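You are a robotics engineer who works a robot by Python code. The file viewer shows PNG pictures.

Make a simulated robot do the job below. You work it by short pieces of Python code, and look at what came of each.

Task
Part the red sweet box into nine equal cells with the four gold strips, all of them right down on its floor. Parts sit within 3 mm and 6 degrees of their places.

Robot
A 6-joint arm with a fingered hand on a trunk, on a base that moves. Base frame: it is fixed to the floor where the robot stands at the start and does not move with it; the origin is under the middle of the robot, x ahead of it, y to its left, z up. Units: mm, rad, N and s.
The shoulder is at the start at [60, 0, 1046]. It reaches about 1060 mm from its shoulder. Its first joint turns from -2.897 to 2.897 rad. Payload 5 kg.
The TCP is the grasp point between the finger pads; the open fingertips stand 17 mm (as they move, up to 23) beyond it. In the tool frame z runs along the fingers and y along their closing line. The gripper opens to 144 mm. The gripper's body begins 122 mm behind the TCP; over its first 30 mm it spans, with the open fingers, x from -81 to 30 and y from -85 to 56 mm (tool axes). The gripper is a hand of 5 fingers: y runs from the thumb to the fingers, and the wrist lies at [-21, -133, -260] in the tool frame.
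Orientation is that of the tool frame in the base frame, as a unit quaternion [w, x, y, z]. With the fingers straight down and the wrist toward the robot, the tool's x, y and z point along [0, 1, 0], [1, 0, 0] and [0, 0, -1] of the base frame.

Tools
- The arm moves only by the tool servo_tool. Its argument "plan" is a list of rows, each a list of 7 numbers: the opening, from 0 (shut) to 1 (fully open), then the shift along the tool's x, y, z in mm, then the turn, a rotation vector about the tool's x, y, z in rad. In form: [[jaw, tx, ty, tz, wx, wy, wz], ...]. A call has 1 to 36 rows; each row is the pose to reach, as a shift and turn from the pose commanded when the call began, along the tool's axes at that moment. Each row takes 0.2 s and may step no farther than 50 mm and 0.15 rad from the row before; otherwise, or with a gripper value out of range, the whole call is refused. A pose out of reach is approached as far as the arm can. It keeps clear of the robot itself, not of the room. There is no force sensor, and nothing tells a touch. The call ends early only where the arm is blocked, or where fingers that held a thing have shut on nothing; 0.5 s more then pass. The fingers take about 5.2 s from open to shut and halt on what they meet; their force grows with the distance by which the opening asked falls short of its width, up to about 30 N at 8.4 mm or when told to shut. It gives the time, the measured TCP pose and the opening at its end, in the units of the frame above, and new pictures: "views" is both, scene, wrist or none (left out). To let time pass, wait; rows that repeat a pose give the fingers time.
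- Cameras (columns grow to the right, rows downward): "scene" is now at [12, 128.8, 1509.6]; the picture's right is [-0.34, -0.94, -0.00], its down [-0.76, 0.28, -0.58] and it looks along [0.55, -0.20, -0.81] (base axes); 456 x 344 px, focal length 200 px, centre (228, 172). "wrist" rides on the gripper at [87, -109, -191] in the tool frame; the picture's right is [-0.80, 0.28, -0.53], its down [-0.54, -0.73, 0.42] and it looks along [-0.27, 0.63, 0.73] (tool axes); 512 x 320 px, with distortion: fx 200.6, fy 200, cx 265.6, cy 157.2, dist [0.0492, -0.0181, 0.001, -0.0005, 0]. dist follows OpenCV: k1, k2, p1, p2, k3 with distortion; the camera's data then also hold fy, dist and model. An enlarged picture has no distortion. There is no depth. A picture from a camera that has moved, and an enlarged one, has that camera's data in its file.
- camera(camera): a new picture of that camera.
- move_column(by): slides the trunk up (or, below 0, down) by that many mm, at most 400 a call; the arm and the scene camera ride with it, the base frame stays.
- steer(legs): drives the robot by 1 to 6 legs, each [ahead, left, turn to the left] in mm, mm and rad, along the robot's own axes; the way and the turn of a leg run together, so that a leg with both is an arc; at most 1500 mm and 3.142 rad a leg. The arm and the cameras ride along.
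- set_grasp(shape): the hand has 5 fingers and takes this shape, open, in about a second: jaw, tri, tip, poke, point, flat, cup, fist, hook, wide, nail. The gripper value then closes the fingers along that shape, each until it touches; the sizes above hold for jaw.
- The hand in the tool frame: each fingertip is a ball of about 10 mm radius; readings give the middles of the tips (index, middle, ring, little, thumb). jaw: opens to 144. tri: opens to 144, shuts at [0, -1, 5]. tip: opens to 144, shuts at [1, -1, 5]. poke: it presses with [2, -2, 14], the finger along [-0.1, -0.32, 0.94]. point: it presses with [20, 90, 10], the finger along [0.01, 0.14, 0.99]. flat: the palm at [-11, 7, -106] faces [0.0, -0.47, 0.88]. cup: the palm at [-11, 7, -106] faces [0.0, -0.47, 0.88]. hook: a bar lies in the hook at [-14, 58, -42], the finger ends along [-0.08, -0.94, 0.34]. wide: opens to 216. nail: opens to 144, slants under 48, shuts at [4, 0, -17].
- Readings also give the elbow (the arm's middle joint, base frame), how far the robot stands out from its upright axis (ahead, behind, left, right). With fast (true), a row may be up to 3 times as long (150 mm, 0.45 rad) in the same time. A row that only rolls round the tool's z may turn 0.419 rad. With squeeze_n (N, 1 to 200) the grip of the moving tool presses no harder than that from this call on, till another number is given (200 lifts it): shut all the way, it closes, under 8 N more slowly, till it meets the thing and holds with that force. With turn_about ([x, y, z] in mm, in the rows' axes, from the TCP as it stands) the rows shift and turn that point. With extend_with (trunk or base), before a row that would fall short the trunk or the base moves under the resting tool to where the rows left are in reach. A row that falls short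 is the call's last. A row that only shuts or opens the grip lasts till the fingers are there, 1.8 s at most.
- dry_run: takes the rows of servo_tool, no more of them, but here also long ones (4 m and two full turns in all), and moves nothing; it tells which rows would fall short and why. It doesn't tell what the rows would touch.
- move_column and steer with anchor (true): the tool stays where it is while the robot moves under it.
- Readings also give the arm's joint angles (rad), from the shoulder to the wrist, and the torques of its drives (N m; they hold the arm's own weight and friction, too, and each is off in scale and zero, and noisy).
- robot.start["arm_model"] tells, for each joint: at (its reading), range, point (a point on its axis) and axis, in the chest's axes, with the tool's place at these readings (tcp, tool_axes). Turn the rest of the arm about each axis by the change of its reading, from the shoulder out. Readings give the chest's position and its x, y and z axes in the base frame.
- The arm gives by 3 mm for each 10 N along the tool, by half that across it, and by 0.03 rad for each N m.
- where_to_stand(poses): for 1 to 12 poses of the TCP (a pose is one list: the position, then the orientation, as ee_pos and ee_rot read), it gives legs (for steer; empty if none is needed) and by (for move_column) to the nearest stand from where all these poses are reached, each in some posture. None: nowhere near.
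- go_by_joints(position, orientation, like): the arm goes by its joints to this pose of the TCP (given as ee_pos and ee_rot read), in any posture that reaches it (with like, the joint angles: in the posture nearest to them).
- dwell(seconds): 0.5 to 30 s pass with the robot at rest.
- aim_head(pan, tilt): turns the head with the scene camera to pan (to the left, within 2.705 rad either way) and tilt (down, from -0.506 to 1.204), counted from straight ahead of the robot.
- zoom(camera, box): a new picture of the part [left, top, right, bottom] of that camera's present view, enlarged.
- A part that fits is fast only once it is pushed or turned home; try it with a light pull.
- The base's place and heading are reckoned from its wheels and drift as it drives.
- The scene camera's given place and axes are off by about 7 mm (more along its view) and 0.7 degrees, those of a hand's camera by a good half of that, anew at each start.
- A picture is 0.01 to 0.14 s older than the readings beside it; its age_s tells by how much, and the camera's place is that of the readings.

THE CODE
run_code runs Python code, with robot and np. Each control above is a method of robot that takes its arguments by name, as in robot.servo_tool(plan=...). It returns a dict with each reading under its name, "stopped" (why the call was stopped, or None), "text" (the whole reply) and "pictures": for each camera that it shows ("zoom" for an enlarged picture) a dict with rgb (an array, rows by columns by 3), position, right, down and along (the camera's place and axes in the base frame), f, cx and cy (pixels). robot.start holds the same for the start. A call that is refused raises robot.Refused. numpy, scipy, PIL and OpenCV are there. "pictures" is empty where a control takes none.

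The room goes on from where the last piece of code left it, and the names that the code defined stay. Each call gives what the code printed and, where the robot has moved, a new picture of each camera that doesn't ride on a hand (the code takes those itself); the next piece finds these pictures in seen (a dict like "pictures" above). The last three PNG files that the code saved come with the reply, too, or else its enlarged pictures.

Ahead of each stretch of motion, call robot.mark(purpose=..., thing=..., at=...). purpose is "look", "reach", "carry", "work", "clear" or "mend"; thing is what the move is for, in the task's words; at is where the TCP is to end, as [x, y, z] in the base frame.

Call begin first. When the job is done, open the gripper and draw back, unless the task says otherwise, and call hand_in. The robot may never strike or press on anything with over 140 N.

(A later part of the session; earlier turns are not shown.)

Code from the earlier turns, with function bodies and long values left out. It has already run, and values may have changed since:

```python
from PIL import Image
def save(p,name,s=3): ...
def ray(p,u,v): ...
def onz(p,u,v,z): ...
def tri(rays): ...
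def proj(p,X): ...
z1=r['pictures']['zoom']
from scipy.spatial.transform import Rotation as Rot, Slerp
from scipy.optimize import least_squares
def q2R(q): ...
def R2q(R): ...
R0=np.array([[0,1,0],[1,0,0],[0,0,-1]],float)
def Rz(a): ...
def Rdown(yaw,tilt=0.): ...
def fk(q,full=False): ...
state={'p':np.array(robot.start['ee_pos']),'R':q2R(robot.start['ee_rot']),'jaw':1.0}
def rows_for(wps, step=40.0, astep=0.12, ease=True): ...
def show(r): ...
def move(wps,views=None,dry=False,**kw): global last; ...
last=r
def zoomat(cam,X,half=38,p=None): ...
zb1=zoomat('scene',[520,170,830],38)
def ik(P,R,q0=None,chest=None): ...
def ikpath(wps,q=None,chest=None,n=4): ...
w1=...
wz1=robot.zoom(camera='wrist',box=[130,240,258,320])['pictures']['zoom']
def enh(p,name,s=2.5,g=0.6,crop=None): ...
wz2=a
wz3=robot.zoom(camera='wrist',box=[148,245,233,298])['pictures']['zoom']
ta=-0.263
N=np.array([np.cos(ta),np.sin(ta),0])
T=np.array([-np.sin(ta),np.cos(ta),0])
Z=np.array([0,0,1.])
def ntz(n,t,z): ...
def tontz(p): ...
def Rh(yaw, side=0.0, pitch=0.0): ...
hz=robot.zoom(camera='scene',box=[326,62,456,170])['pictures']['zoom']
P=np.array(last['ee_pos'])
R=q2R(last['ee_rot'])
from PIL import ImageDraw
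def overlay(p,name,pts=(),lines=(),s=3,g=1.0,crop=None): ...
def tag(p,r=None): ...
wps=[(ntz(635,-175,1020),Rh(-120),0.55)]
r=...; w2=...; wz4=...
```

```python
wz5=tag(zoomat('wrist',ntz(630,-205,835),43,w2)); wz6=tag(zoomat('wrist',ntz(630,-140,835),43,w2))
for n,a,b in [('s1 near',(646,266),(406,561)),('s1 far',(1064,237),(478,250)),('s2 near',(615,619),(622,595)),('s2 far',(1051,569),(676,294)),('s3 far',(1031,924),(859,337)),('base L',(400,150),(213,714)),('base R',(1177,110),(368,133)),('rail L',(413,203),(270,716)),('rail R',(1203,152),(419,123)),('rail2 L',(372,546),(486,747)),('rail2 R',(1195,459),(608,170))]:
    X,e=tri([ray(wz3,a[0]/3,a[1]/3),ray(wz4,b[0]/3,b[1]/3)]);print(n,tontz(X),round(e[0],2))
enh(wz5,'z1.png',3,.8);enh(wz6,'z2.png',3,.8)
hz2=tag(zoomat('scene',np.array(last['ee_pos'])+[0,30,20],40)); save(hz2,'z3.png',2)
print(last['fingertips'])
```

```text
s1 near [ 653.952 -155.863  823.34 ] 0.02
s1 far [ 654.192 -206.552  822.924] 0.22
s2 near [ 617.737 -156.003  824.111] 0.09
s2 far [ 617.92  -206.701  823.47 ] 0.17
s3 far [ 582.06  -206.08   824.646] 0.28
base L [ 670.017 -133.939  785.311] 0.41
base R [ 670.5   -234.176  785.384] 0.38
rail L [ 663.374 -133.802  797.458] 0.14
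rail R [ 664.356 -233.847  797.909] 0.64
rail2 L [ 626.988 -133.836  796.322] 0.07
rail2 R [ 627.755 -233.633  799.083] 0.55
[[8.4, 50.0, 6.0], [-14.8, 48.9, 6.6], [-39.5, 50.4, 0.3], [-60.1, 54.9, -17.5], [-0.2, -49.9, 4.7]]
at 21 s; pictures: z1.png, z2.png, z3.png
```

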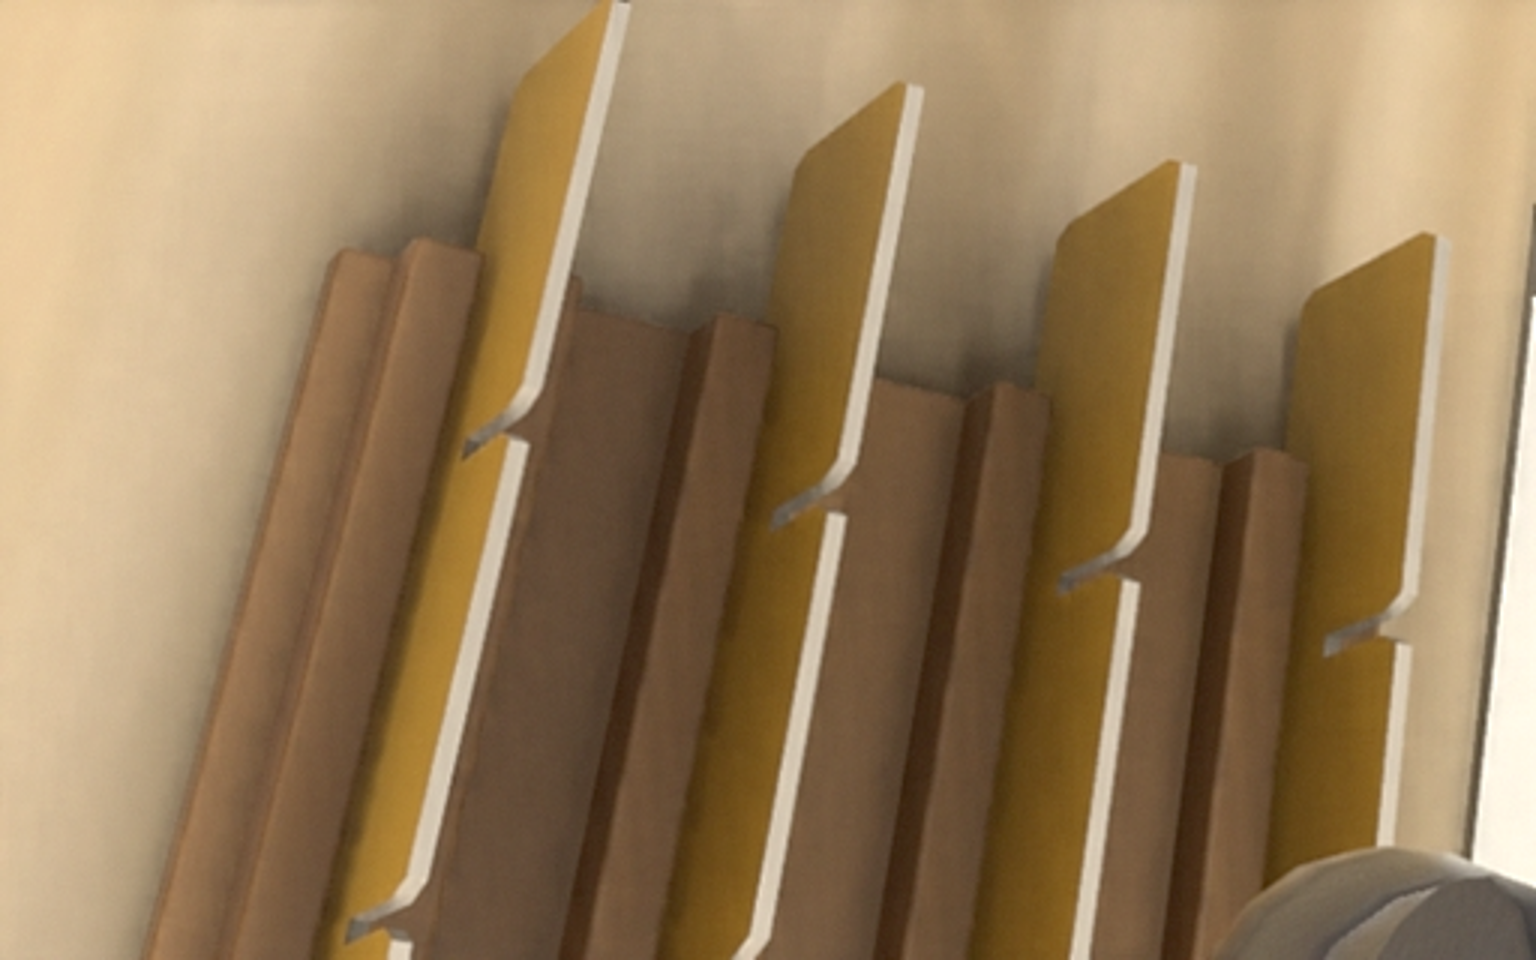

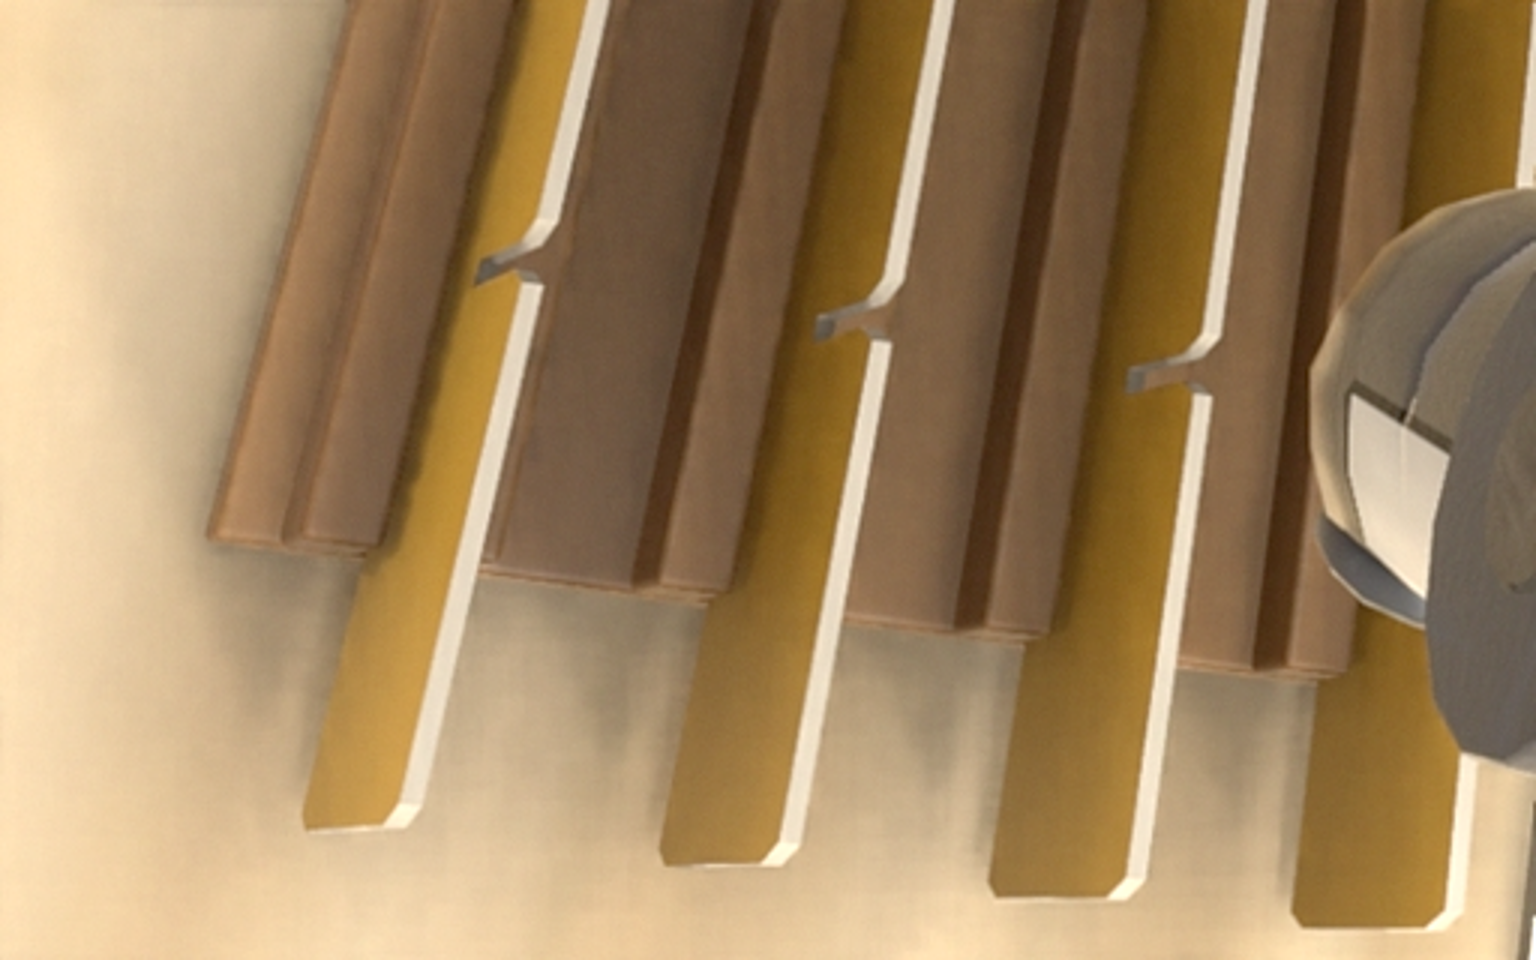

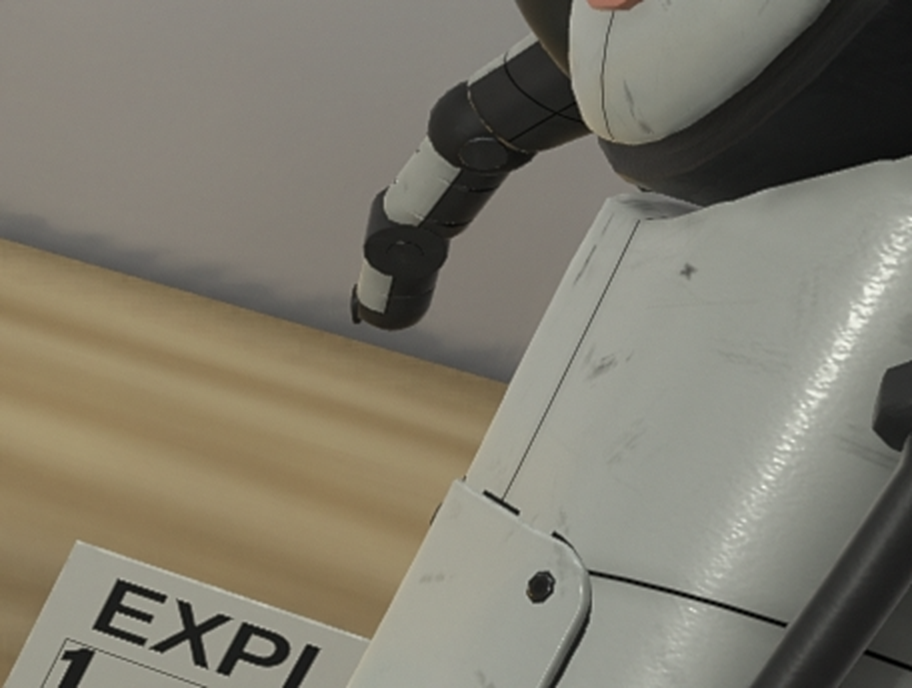

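```python
wps=[(ntz(645,-184,950),Rh(-170),0.25),(ntz(654,-189,885),Rh(-195),0.11)]
r=move(wps,dry=True)
if 'every row' in r['text']:
    r=move(wps,views='both')
    w3=tag(r['pictures']['wrist']); save(w3,'w.png',2)
    wz7=tag(zoomat('wrist',ntz(620,-215,810),50,w3)); enh(wz7,'z1.png',3,0.8)
    wz8=tag(zoomat('wrist',ntz(640,-160,810),50,w3)); enh(wz8,'z2.png',3,0.8)
    print(r['fingertips'])
```

```text
12 every row is in reach
fingertips at the last pose, as now bent (base frame): [[531.0, -347.0, 878.0], [539.0, -324.0, 878.0], [545.0, -301.0, 884.0], [545.0, -279.0, 901.0], [631.0, -364.0, 880.0]]
{'stopped': None, 'clock': 25.1, 'ee_pos': [582.0, -352.6, 885.4], 'ee_rot': [-0.001, -0.609, 0.793, 0.0], 'opening': 15.5, 'joint angles': [0.508, 1.278, 0.0, 0.621, -1.056, 2.386, 1.997], 'joint torques': [0.11, -40.31, -0.26, -11.89, -0.63, 0.71, 0.06], 'trunk travel left (down, up)': [-585.0, 5.0]}
err [-0.376 -0.073  0.4  ] [-0.07   0.091  0.046]
[[8.2, 18.2, 6.7], [-14.5, 18.0, 6.5], [-39.0, 19.3, 0.9], [-61.7, 22.2, -18.2], [-0.2, -18.5, 3.5]]
at 25 s; pictures: scene, w.png, z1.png, z2.png
```

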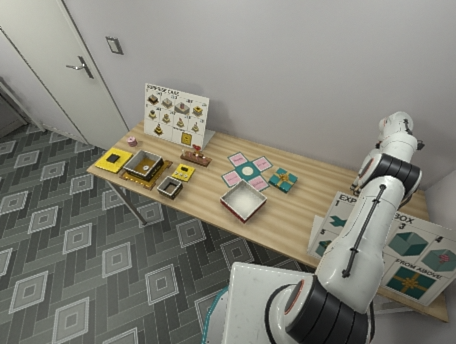

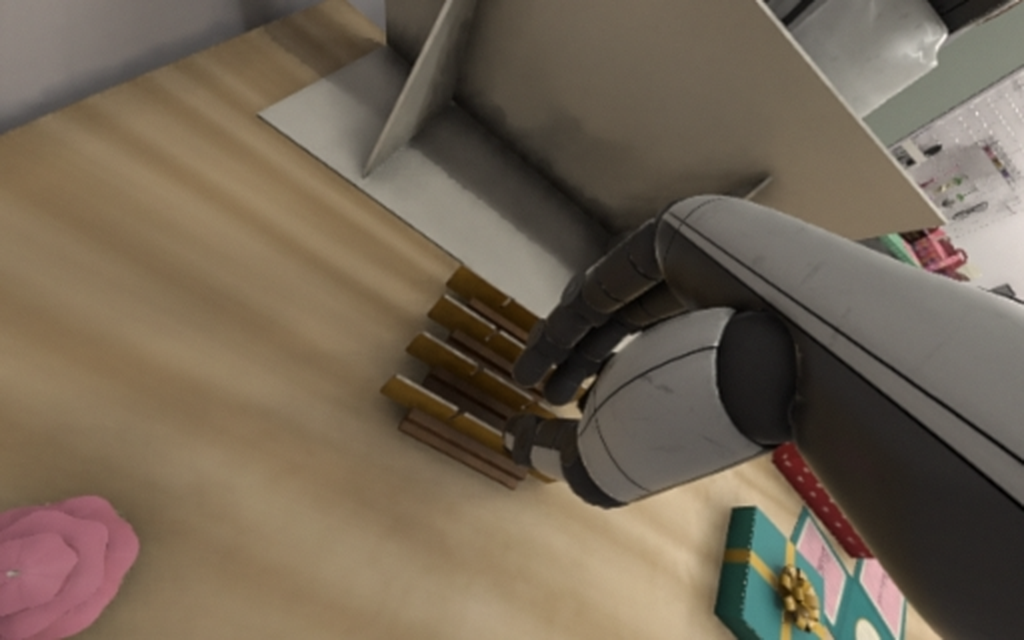

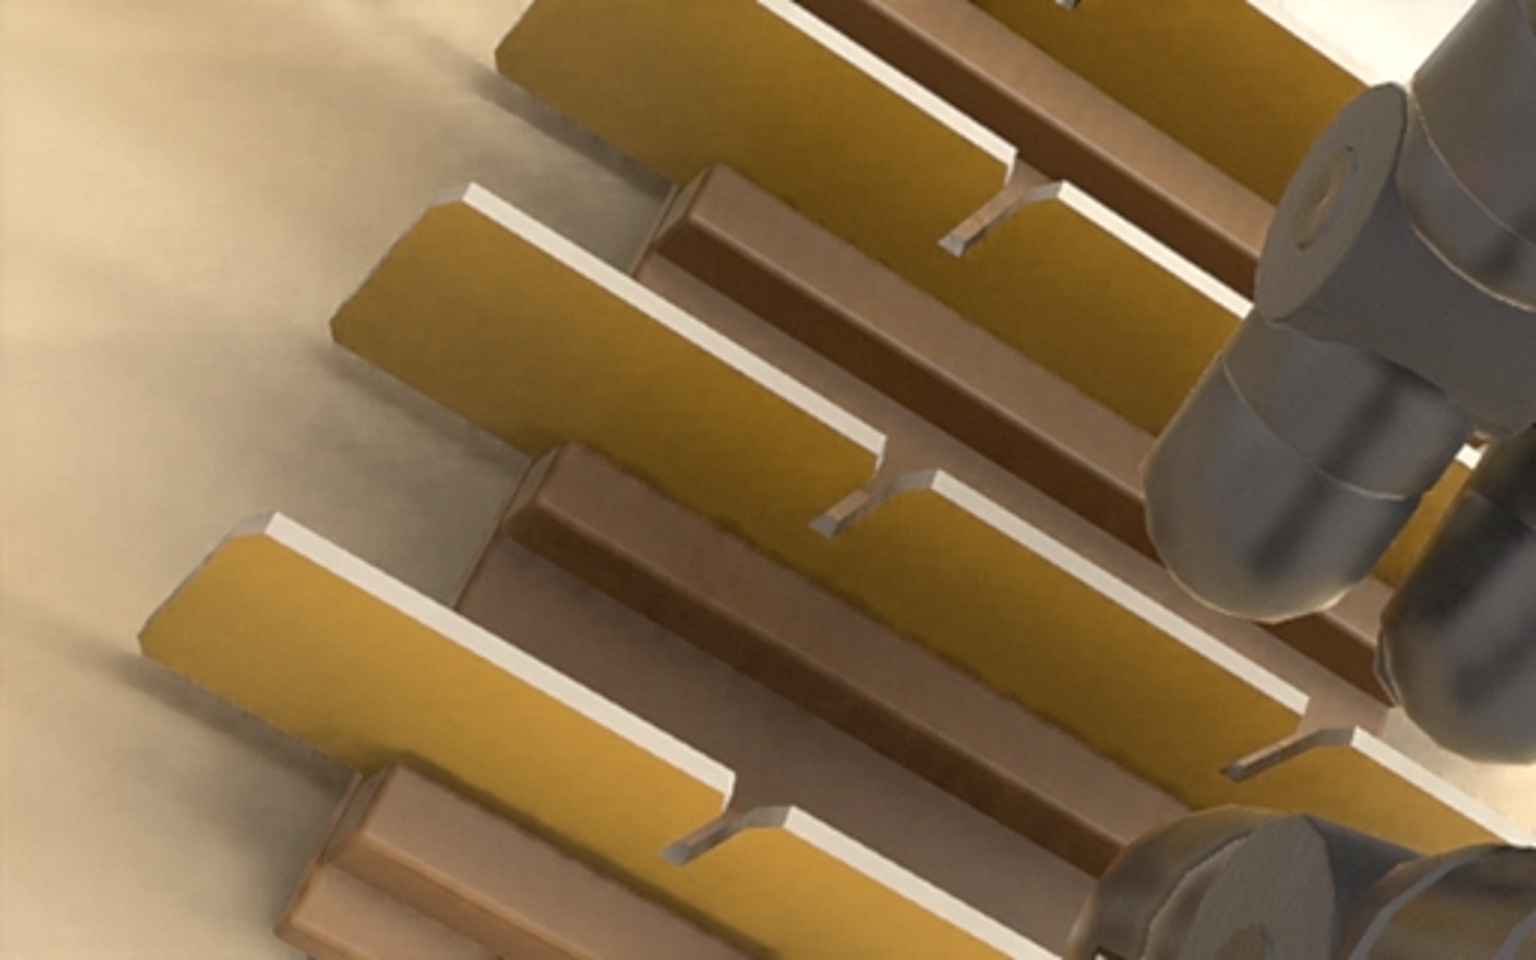

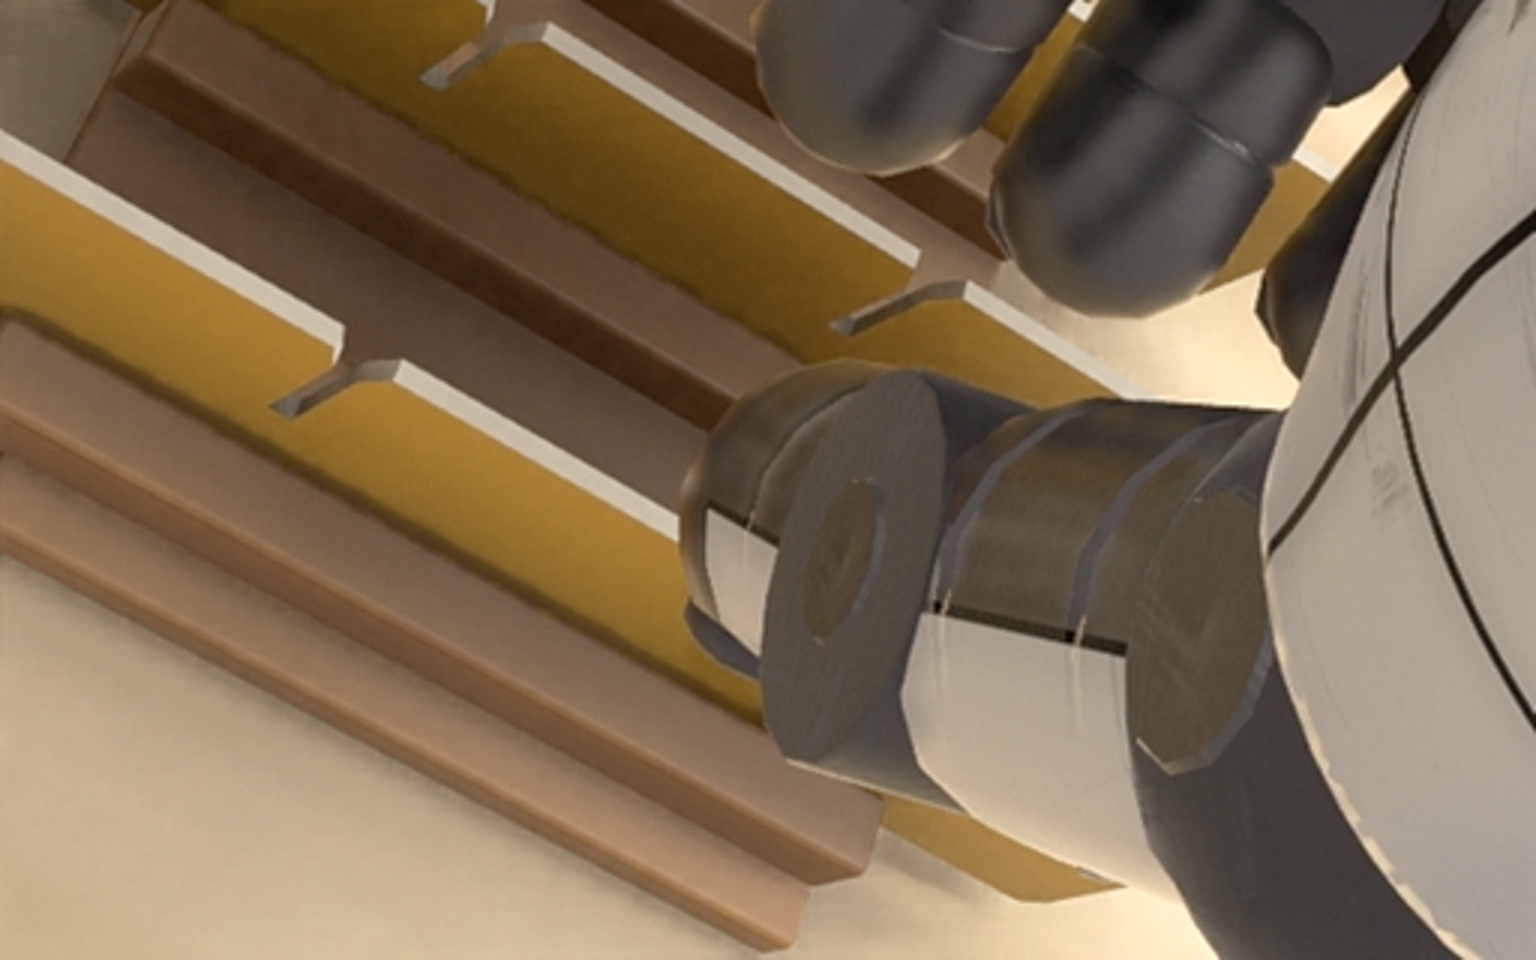

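```python
def corr(p,c):
    # c: 6 numbers: shift (cam axes), rotvec (cam axes)
    A=np.stack([p['right'],p['down'],p['along']],1).astype(float)
    U,_,Vt=np.linalg.svd(A);A=U@Vt
    q=dict(p);q['position']=np.array(p['position'])+A@c[:3]
    B=A@Rot.from_rotvec(c[3:6]).as_matrix()
    q['right'],q['down'],q['along']=B[:,0],B[:,1],B[:,2]
    return q
def spt(name,sg,b,D):
    L,H,th,P,w,sd,m,c=D
    a,h={'e':(L/2-c,0),'e2':(L/2,-c),'e3':(L/2,-H+c),'e4':(L/2-c,-H),'mo':(P/2+m,0),'mi':(P/2-m,0),'so':(P/2+w/2,-sd),'si':(P/2-w/2,-sd)}[name]
    return np.array([sg*a,b*th/2,h])
obs=[]
def add(p,vi,si,name,sg,plus=None,minus=None):
    if plus: obs.append((p,vi,si,name,sg,1,np.array(plus)/3))
    if minus: obs.append((p,vi,si,name,sg,-1,np.array(minus)/3))
for a in [(0,'e',1,(263,533),(276,512)),(0,'mo',1,(724,795),(734,773)),(0,'mi',1,(783,827),(792,806)),(0,'so',1,(660,855)),(0,'si',1,(682,867)),(0,'e2',1,(229,538)),(0,'e3',1,(138,636)),(0,'e4',1,(142,654)),
 (1,'e',1,(461,201),(471,183)),(1,'mo',1,(878,456),(885,437)),(1,'mi',1,(931,488),(938,469)),(1,'so',1,(809,526)),(1,'si',1,(830,539)),(1,'mi',-1,(1304,716),(1307,696)),(1,'mo',-1,(1352,746),(1355,727)),(1,'e2',1,(430,208)),(1,'e3',1,(330,322)),(1,'e4',1,(333,338)),
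 (2,'mo',1,(1011,166),(1017,148)),(2,'mi',1,(1059,197),(1064,180)),(2,'so',1,(938,244)),(2,'si',1,(957,256)),(2,'e3',1,(495,54)),(2,'e4',1,(497,70))]: add(wz7,2,*a)
for a in [(0,'e4',-1,(1022,900)),(0,'e3',-1,(1048,902))]: add(wz8,2,*a)
for a in [(1,'e',1,(906,84),(923,88)),(2,'e',1,(1180,162),(1196,166)),(3,'e',1,(1436,236),(1450,240)),(0,'mi',1,(509,436),(528,442)),(1,'mi',1,(827,511),(845,515)),(2,'mi',1,(1122,578),(1139,582)),(3,'mi',1,(1395,642),(1411,646))]: add(wz5,1,*a)
for a in [(0,'mo',-1,(523,281),(543,285)),(1,'mo',-1,(872,339),(892,342)),(2,'mo',-1,(1193,393),(1212,396)),(0,'e',-1,(401,801),(423,805)),(1,'e',-1,(781,841),(801,844)),(2,'e',-1,(1127,877),(1147,880)),(3,'e',-1,(1446,910),(1464,912)),(0,'e3',-1,(307,830)),(1,'e3',-1,(665,865)),(2,'e3',-1,(996,897)),(3,'e3',-1,(1301,927))]: add(wz6,1,*a)
for a in [(0,'mo',-1,(646,256),(646,276)),(1,'mo',-1,(615,608),(615,630)),(0,'mi',1,(1064,227),(1064,246)),(1,'mi',1,(1051,559),(1051,580)),(0,'e',1,(1441,201),(1441,219)),(1,'e',1,(1441,515),(1441,534))]: add(wz3,0,*a)
for a in [(2,'mo',-1,(574,601),(573,625)),(2,'mi',1,(1029,527),(1029,549)),(3,'mi',1,(1012,913),(1011,938)),(3,'e',1,(1436,817),(1436,839))]: add(wz2,0,*a)
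Rs0=np.stack([-T,N,Z],1)
def unpack(x): return x[:6],x[6:14],x[14:34].reshape(4,5),x[34:].reshape(3,6)
def res(x):
    c,D,S,V=unpack(x);out=[];cache={}
    for p,vi,si,name,sg,b,uv in obs:
        if id(p) not in cache: cache[id(p)]=corr(p,c+V[vi])
        s=S[si];X=ntz(*s[:3])+Rs0@Rot.from_rotvec([s[3],0,s[4]]).as_matrix()@spt(name,sg,b,D)
        out+=list((proj(cache[id(p)],X)[0]-uv)/0.4)
    out+=list(c/np.array([3,3,4,.005,.005,.005]))+list((V/np.array([.4,.4,.4,.0015,.0015,.0015])).ravel())+list((S[1:,2]-S[0,2])/0.05)
    return np.array(out)
x0=np.r_[np.zeros(6),[150,40,2.5,50.7,3.2,20,4.3,3],np.array([[654-36*i,-185.6,823.5,0,0] for i in range(4)]).ravel(),np.zeros(18)]
s=least_squares(res,x0,x_scale='jac');c,D,S,V=unpack(s.x)
sd=np.sqrt(np.diag(np.linalg.inv(s.jac.T@s.jac)))
print('rms',np.sqrt(np.mean(s.fun**2)));print(c,D,S,V,sep='\n');print(unpack(sd)[:3])
CW=c.copy();DIM=D.copy();SR=S.copy()
overlay(corr(wz8,CW),'z1.png',[wz8['P']+wz8['R']@t for t in wz8['tips']],g=.7)
```

```text
rms 1.2524008895100673
[-2.751 -3.347  0.022 -0.003  0.006 -0.009]
[148.663  34.482   2.182  49.938   2.395  18.135   2.955   1.849]
[[ 655.251 -184.003  829.644    0.002    0.01 ]
 [ 619.379 -184.269  829.615    0.001    0.01 ]
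 [ 583.469 -184.454  829.675    0.008    0.01 ]
 [ 547.557 -184.7    829.646    0.01     0.011]]
[[ 0.016  0.101  0.109  0.001 -0.     0.001]
 [-0.049 -0.102 -0.303 -0.001 -0.001 -0.001]
 [-0.016 -0.059  0.195 -0.001  0.001 -0.   ]]
(array([1.912, 1.608, 2.576, 0.003, 0.002, 0.003]), array([0.451, 0.251, 0.031, 0.148, 0.098, 0.157, 0.026, 0.044]), array([[0.464, 0.449, 3.575, 0.003, 0.005],
       [0.476, 0.489, 3.575, 0.004, 0.005],
       [0.509, 0.578, 3.576, 0.005, 0.005],
       [0.569, 0.702, 3.575, 0.007, 0.005]]))
at 25 s; pictures: z1.png
```

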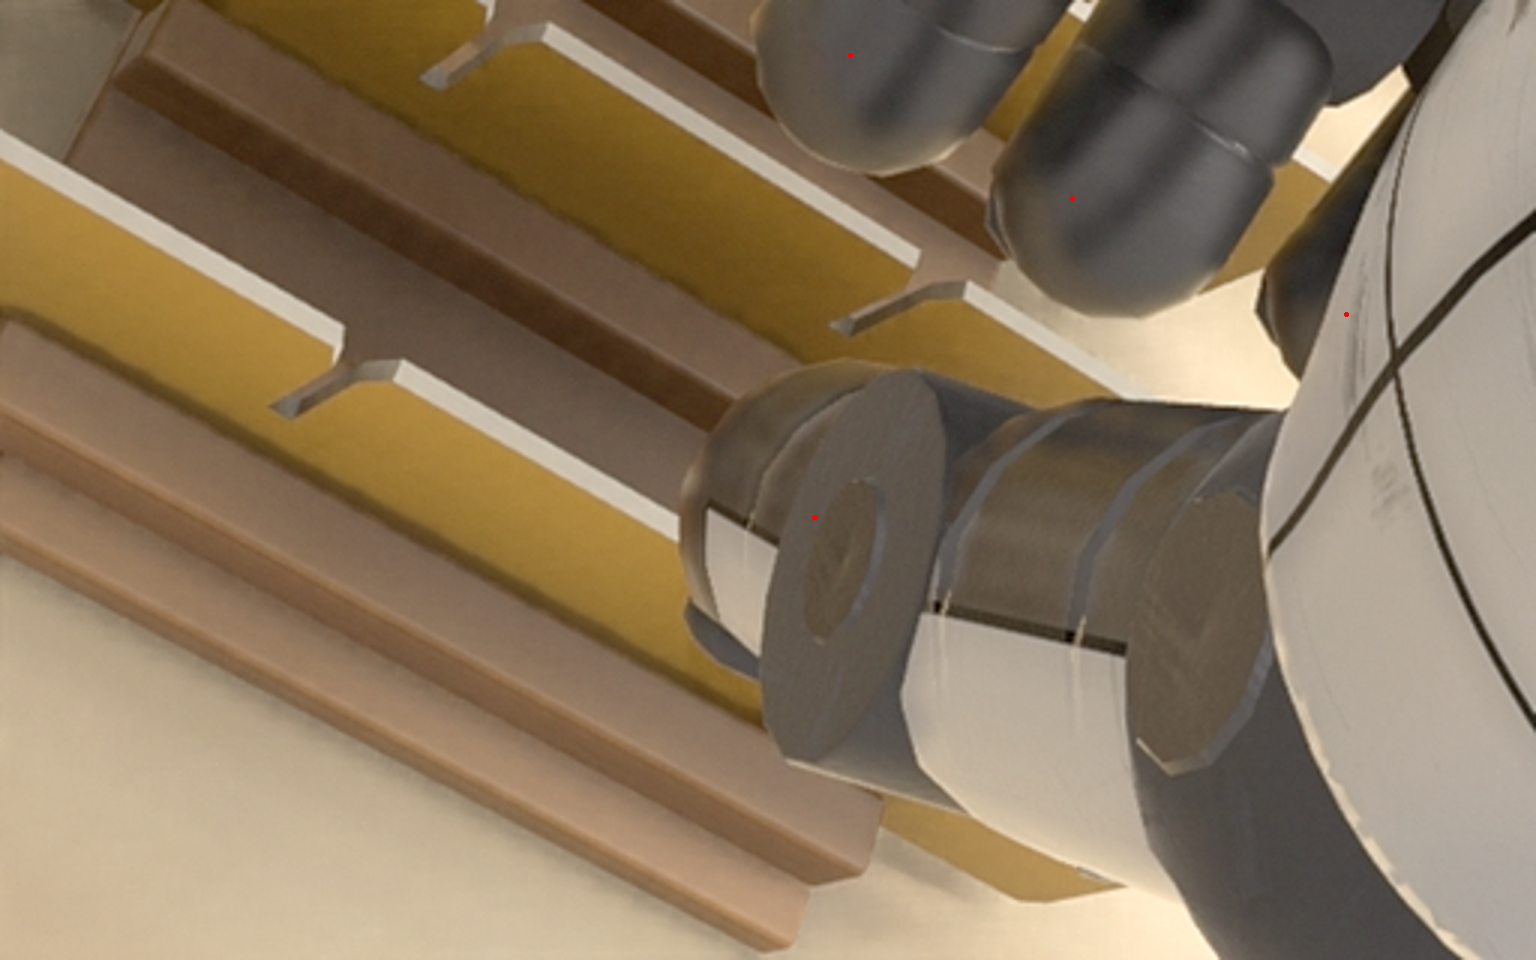

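```python
tipobs=[(wz8,np.array([8.6,18.1,6.3]),np.array([872,62])/3),(wz8,np.array([-15.3,18,6.3]),np.array([1113,197])/3),(wz8,np.array([-0.1,-18.6,3.8]),np.array([810,488])/3)]
def res2(x):
    out=list(res(x))
    for p,t,uv in tipobs: out+=list((proj(corr(p,x[:6]),p['P']+p['R']@t)[0]-uv)/4.5)
    return np.array(out)
s=least_squares(res2,s.x,x_scale='jac');c,D,S,V=unpack(s.x)
sd=np.sqrt(np.diag(np.linalg.inv(s.jac.T@s.jac)))
print(c,D,S,s.fun[-6:],unpack(sd)[2][0],sep='\n')
CW=c.copy();DIM=D.copy();SR=S.copy();xr=s.x.copy()
yawR=np.degrees(ta+0.01)-180
print(yawR)
if abs(S[0,2]-827.5)<2.5:
    g=ntz(S[0,0]+0.4,S[0,1]-3.5,S[0,2]-4.2)
    robot.mark(purpose='reach', thing='first gold strip', at=list(g))
    r=move([(g+[0,0,22],Rh(yawR),0.085,25),(g,Rh(yawR),0.085,11)],views='wrist')
    wa=tag(r['pictures']['wrist']); z=tag(zoomat('wrist',g+[0,-20,0],65,wa)); enh(z,'z1.png',3,.7); wz9=z
    print(r['fingertips'])
```

```text
[-3.821 -2.267  1.393 -0.002  0.005 -0.01 ]
[148.715  34.492   2.182  49.955   2.396  18.141   2.956   1.849]
[[ 655.31  -183.988  827.476    0.002    0.011]
 [ 619.426 -184.301  827.447    0.001    0.011]
 [ 583.505 -184.534  827.508    0.008    0.011]
 [ 547.583 -184.827  827.478    0.01     0.013]]
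[-0.63  -1.367 -1.125 -0.113  1.261  1.772]
[0.462 0.421 1.276 0.003 0.005]
-194.49583221680982
{'stopped': None, 'clock': 26.4, 'ee_pos': [584.7, -350.2, 824.1], 'ee_rot': [-0.002, -0.612, 0.791, 0.003], 'opening': 13.5, 'joint angles': [0.503, 1.405, 0.0, 0.532, -1.014, 2.325, 2.04], 'joint torques': [-0.16, -35.46, -0.29, -10.62, -0.1, 0.72, -0.02], 'trunk travel left (down, up)': [-585.0, 5.0]}
err [0.28  1.312 0.824] [ 0.131  0.392 -0.046]
[[7.7, 16.4, 6.3], [-16.3, 15.1, 4.6], [-39.1, 17.4, 0.4], [-60.3, 20.4, -17.8], [0.3, -16.4, 3.7]]
at 26 s; pictures: scene, z1.png
```

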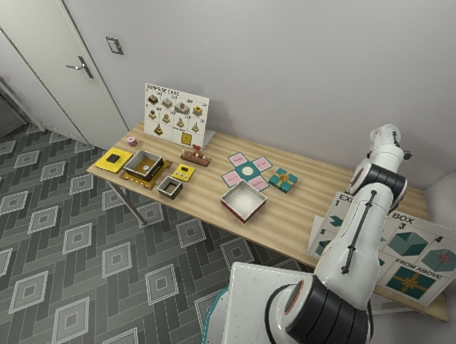

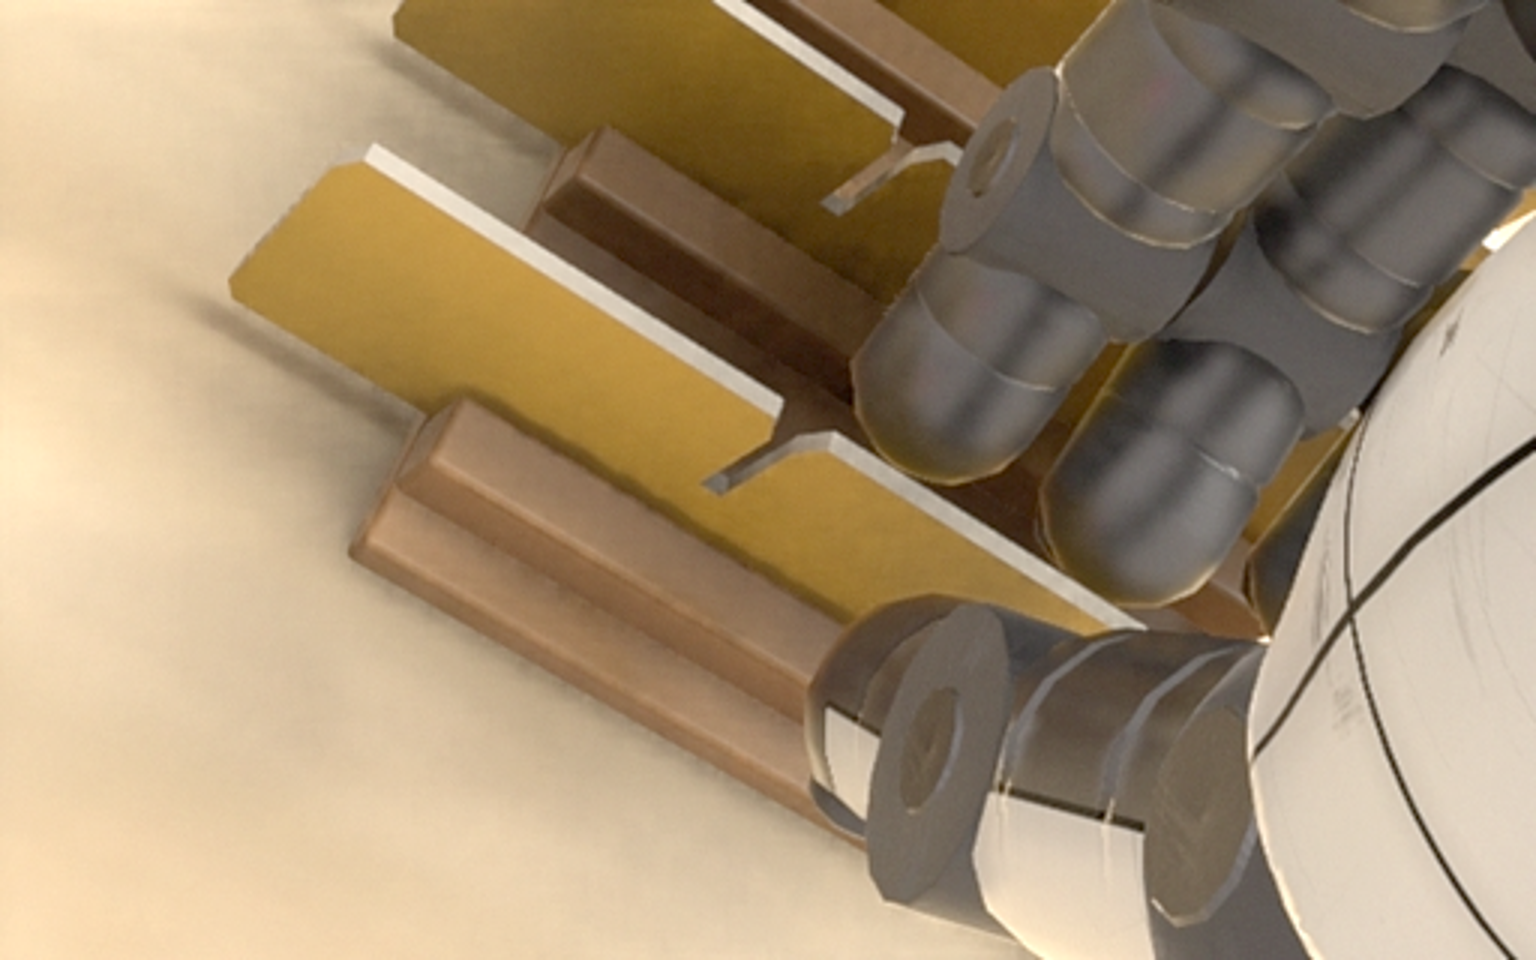

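```python
MD=4.0
def outline(D=None):
    L,H,th,P,w,sd,m,c=DIM if D is None else D
    h=[(P/2-m,0),(P/2-w/2,-MD),(P/2-w/2,-sd),(P/2+w/2,-sd),(P/2+w/2,-MD),(P/2+m,0),(L/2-c,0),(L/2,-c),(L/2,-H+c),(L/2-c,-H)]
    return np.array(h+[(-a,b) for a,b in h[::-1]]+h[:1])
def strip_lines(p,R):
    o=outline();th=DIM[2]
    return [p+np.stack([o[:,0],np.full(len(o),b*th/2),o[:,1]],1)@R.T for b in (1,-1)]
def rackpose(i):
    s=SR[i];return ntz(*s[:3]),Rs0@Rot.from_rotvec([s[3],0,s[4]]).as_matrix()
overlay(corr(wz9,CW),'z1.png',[wz9['P']+wz9['R']@t for t in wz9['tips']],sum([strip_lines(*rackpose(i)) for i in range(2)],[]),g=.7)
save(wa,'w.png',2)
print(last['elbow'],tontz(np.array(last['elbow'])),last['chest position'])
for i in range(3):
    r=robot.camera(camera='wrist'); print(r.get('fingertips'),r.get('joint torques'))
print(tontz(tri([ray(corr(w3,CW),945/2,224/2),ray(z1,408/2,124/2)])[0]))
z=zoomat('scene',ntz(473,-100,1080),60);save(z,'z2.png',2)
```

```text
[371.4, -167.5, 1195.9] [ 402.176  -65.184 1195.9  ] [1.0, -1.0, 1176.5]
None None
None None
None None
[ 484.217  -33.252 1049.296]
at 26 s; pictures: z1.png, w.png, z2.png
```

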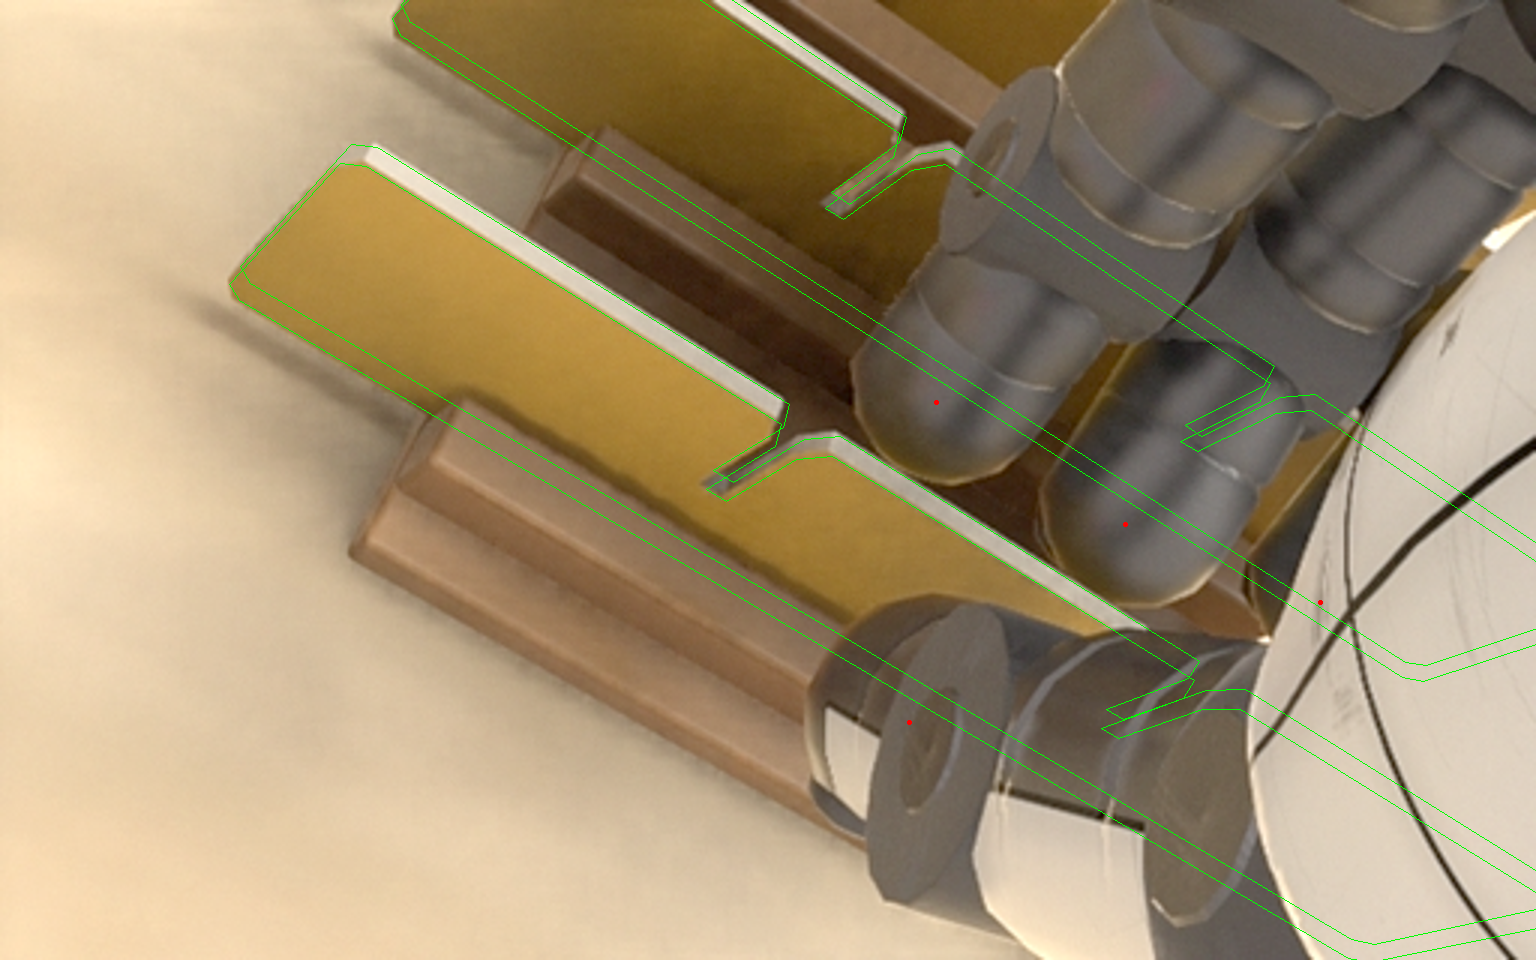

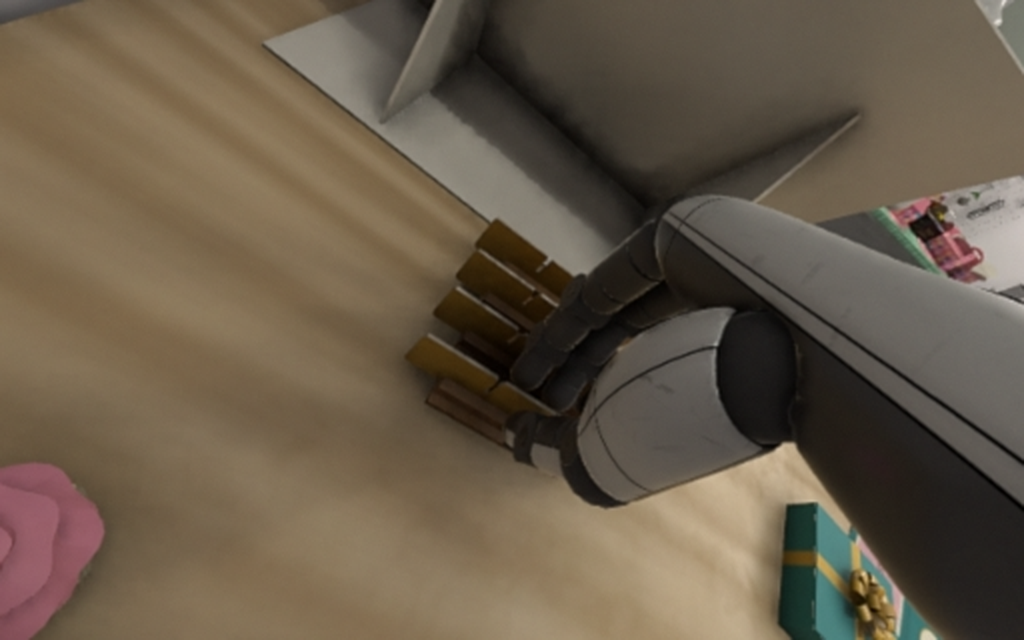

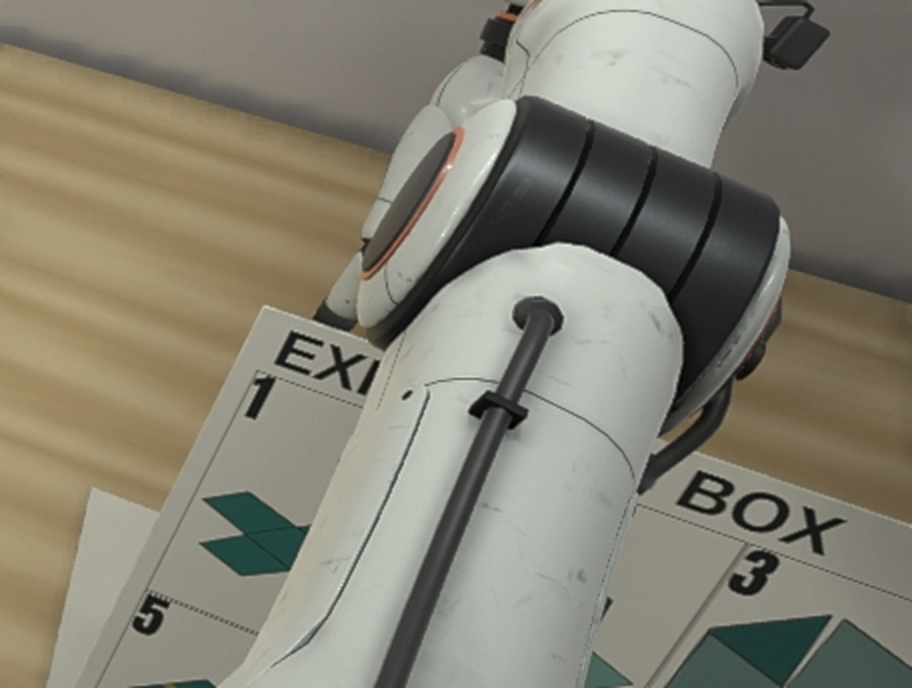

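```python
from scipy.ndimage import map_coordinates, gaussian_filter
def prep(p):
    if '_f' not in p: p['_f']=np.stack([gaussian_filter(p['rgb'][...,k].astype(float),0.6) for k in range(3)],-1)
    return p['_f']
def samp(p,uv):
    F=prep(p);sh=uv.shape[:-1];uv=uv.reshape(-1,2)
    return np.stack([map_coordinates(F[...,k],[uv[:,1]-.5,uv[:,0]-.5],order=1,mode='nearest') for k in range(3)],-1).reshape(sh+(3,))
def isgold(c):
    return ((c[...,0]-c[...,2])/(c[...,0]+1e-3)>0.5)&(c[...,1]/(c[...,0]+1e-3)>0.62)&(c[...,0]>25)
def find_edges(p,pc,X,Dn,rad,test=None,ming=3):
    # X: points on edges, Dn: tangent dirs (3D); returns idx, measured uv, normals
    uv=proj(pc,X);tg=proj(pc,X+Dn*0.5)-uv;tg/=np.linalg.norm(tg,axis=1)[:,None]+1e-9
    nr=np.stack([-tg[:,1],tg[:,0]],1)
    ss=np.arange(-rad-1,rad+1.01,.25)
    pr=sum(samp(p,uv[:,None]+nr[:,None]*ss[None,:,None]+tg[:,None]*k) for k in (-1,0,1))/3
    g=np.linalg.norm(pr[:,4:]-pr[:,:-4],axis=2);s2=ss[2:-2]
    H,W=p['rgb'].shape[:2];out=[]
    for i in range(len(X)):
        if not(3<uv[i,0]<W-3 and 3<uv[i,1]<H-3): continue
        gi=g[i];pk=[k for k in range(1,len(gi)-1) if gi[k]>=gi[k-1] and gi[k]>gi[k+1] and gi[k]>max(ming,0.25*gi.max())]
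        if test is not None: pk=[k for k in pk if test(i,uv[i]+nr[i]*s2[k],nr[i])]
        if not pk: continue
        k=min(pk,key=lambda k:abs(s2[k]))
        d=s2[k]+.25*.5*(gi[k-1]-gi[k+1])/(gi[k-1]-2*gi[k]+gi[k+1])
        out.append((i,uv[i]+nr[i]*d,nr[i]))
    if not out: return np.zeros(0,int),np.zeros((0,2)),np.zeros((0,2))
    return np.array([o[0] for o in out]),np.array([o[1] for o in out]),np.array([o[2] for o in out])
def strip_samples(D=None,step=1.0):
    o=outline(D);o0=outline();P=[];Dn=[];I=[]
    for k in range(len(o)-1):
        l=np.linalg.norm(o0[k+1]-o0[k]);d=(o0[k+1]-o0[k])/l
        if l<3.5: continue
        st=step*(2 if abs(d[0])>.9 else 1)
        for s in np.arange(1.5,l-1.4,st): P.append(o[k]+(o[k+1]-o[k])*s/l);Dn.append(d);I.append([d[1],-d[0]])
    f=lambda A:np.insert(np.array(A),1,0,axis=1)
    return f(P),f(Dn),f(I)
def cam_of(p): return corr(p,CW if p['rgb'].shape[1]==512 else CS)
CS=np.zeros(6)
def strip_meas(p,pc,P,R,rad):
    Xl,Dl,Il=strip_samples()
    b=np.sign((pc['position']-P)@R[:,1]);Xl=Xl+[0,b*DIM[2]/2,0]
    X=P+Xl@R.T;ins=proj(pc,X+0.5*Il@R.T)-proj(pc,X)
    def test(i,uv,nr):
        s=np.sign(ins[i]@nr);c=samp(p,np.array([uv+s*nr*2.0,uv-s*nr*1.7]))
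        sat=(c[:,0]-c[:,2])/(c[:,0]+1e-3)
        return isgold(c[0]) and sat[0]-sat[1]>0.06
    i,uv,nr=find_edges(p,pc,X,Dl@R.T,rad,test)
    return Xl[i],uv,nr,i,b
def fit_strip(pics,P,R,rads=(12,6,3,2),prior=(5,0.1),verbose=True):
    P0,R0_=P.copy(),R.copy();x=np.zeros(6)
    for p in pics: prep(p)
    pcs=[cam_of(p) for p in pics]
    for rad in rads:
        M=[strip_meas(p,pc,P,R,rad) for p,pc in zip(pics,pcs)]
        def f(x):
            Px=P0+R0_@x[:3];Rx=R0_@Rot.from_rotvec(x[3:]).as_matrix()
            return np.concatenate([((proj(pc,Px+m[0]@Rx.T)-m[1])*m[2]).sum(1) for pc,m in zip(pcs,M) if len(m[0])]+[0.3*x[:3]/prior[0],0.3*x[3:]/prior[1]])
        s=least_squares(f,x,loss='soft_l1' if rad>3 else 'cauchy',f_scale=max(.4,rad/8),x_scale=[1,1,1,.02,.02,.02]);x=s.x
        P=P0+R0_@x[:3];R=R0_@Rot.from_rotvec(x[3:]).as_matrix()
    if verbose: print('n',[len(m[0]) for m in M],'med',np.median(abs(s.fun)).round(2),'shift',x[:3],'rot',np.degrees(x[3:]))
    return P,R
def grip(j,n=1,**kw):
    return move([(state['p'],state['R'],j)]*n,**kw)
def wshot(boxes=([195,155,285,211],)):
    return [tag(robot.zoom(camera='wrist',box=list(b))['pictures']['zoom']) for b in boxes]
def inhand(P,R,r=None):
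    r=r or last;Rt=q2R(r['ee_rot']);return Rt.T@(P-np.array(r['ee_pos'])),Rt.T@R
Pb,Rb=fit_strip([wz9],*rackpose(0)); print(inhand(Pb,Rb))
r=grip(0.0,2,squeeze_n=10); print(r['fingertips'])
ws=wshot();P1,R1=fit_strip(ws,*rackpose(0));print(inhand(P1,R1))
overlay(cam_of(ws[0]),'z1.png',[],strip_lines(P1,R1),g=.7)
```

```text
n [110] med 0.12 shift [0.325 0.226 0.689] rot [-4.984  0.197 -0.273]
(array([-1.841,  0.113, -4.064]), array([[ 1.   ,  0.003,  0.003],
       [ 0.003, -0.997, -0.078],
       [ 0.003,  0.078, -0.997]]))
{'stopped': None, 'clock': 27.5, 'ee_pos': [584.9, -350.6, 821.4], 'ee_rot': [-0.001, -0.612, 0.791, 0.001], 'opening': 0.1, 'joint angles': [0.503, 1.403, 0.0, 0.539, -1.004, 2.309, 2.053], 'joint torques': [0.3, -40.54, -0.28, -11.82, -0.5, 0.7, 0.14], 'trunk travel left (down, up)': [-585.0, 5.0]}
err [ 0.48   0.912 -1.876] [ 0.02   0.161 -0.046]
[[7.6, 8.3, 4.8], [-14.3, 8.5, 4.4], [-39.0, 7.1, 0.8], [-60.6, 8.1, -16.8], [0.1, -10.8, 4.9]]
n [72] med 0.25 shift [ 0.706  3.465 -1.045] rot [-7.899  0.268  1.172]
(array([-1.798, -2.85 , -5.046]), array([[ 1.   , -0.022,  0.003],
       [-0.022, -0.991, -0.133],
       [ 0.006,  0.133, -0.991]]))
at 28 s; pictures: scene, z1.png
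```

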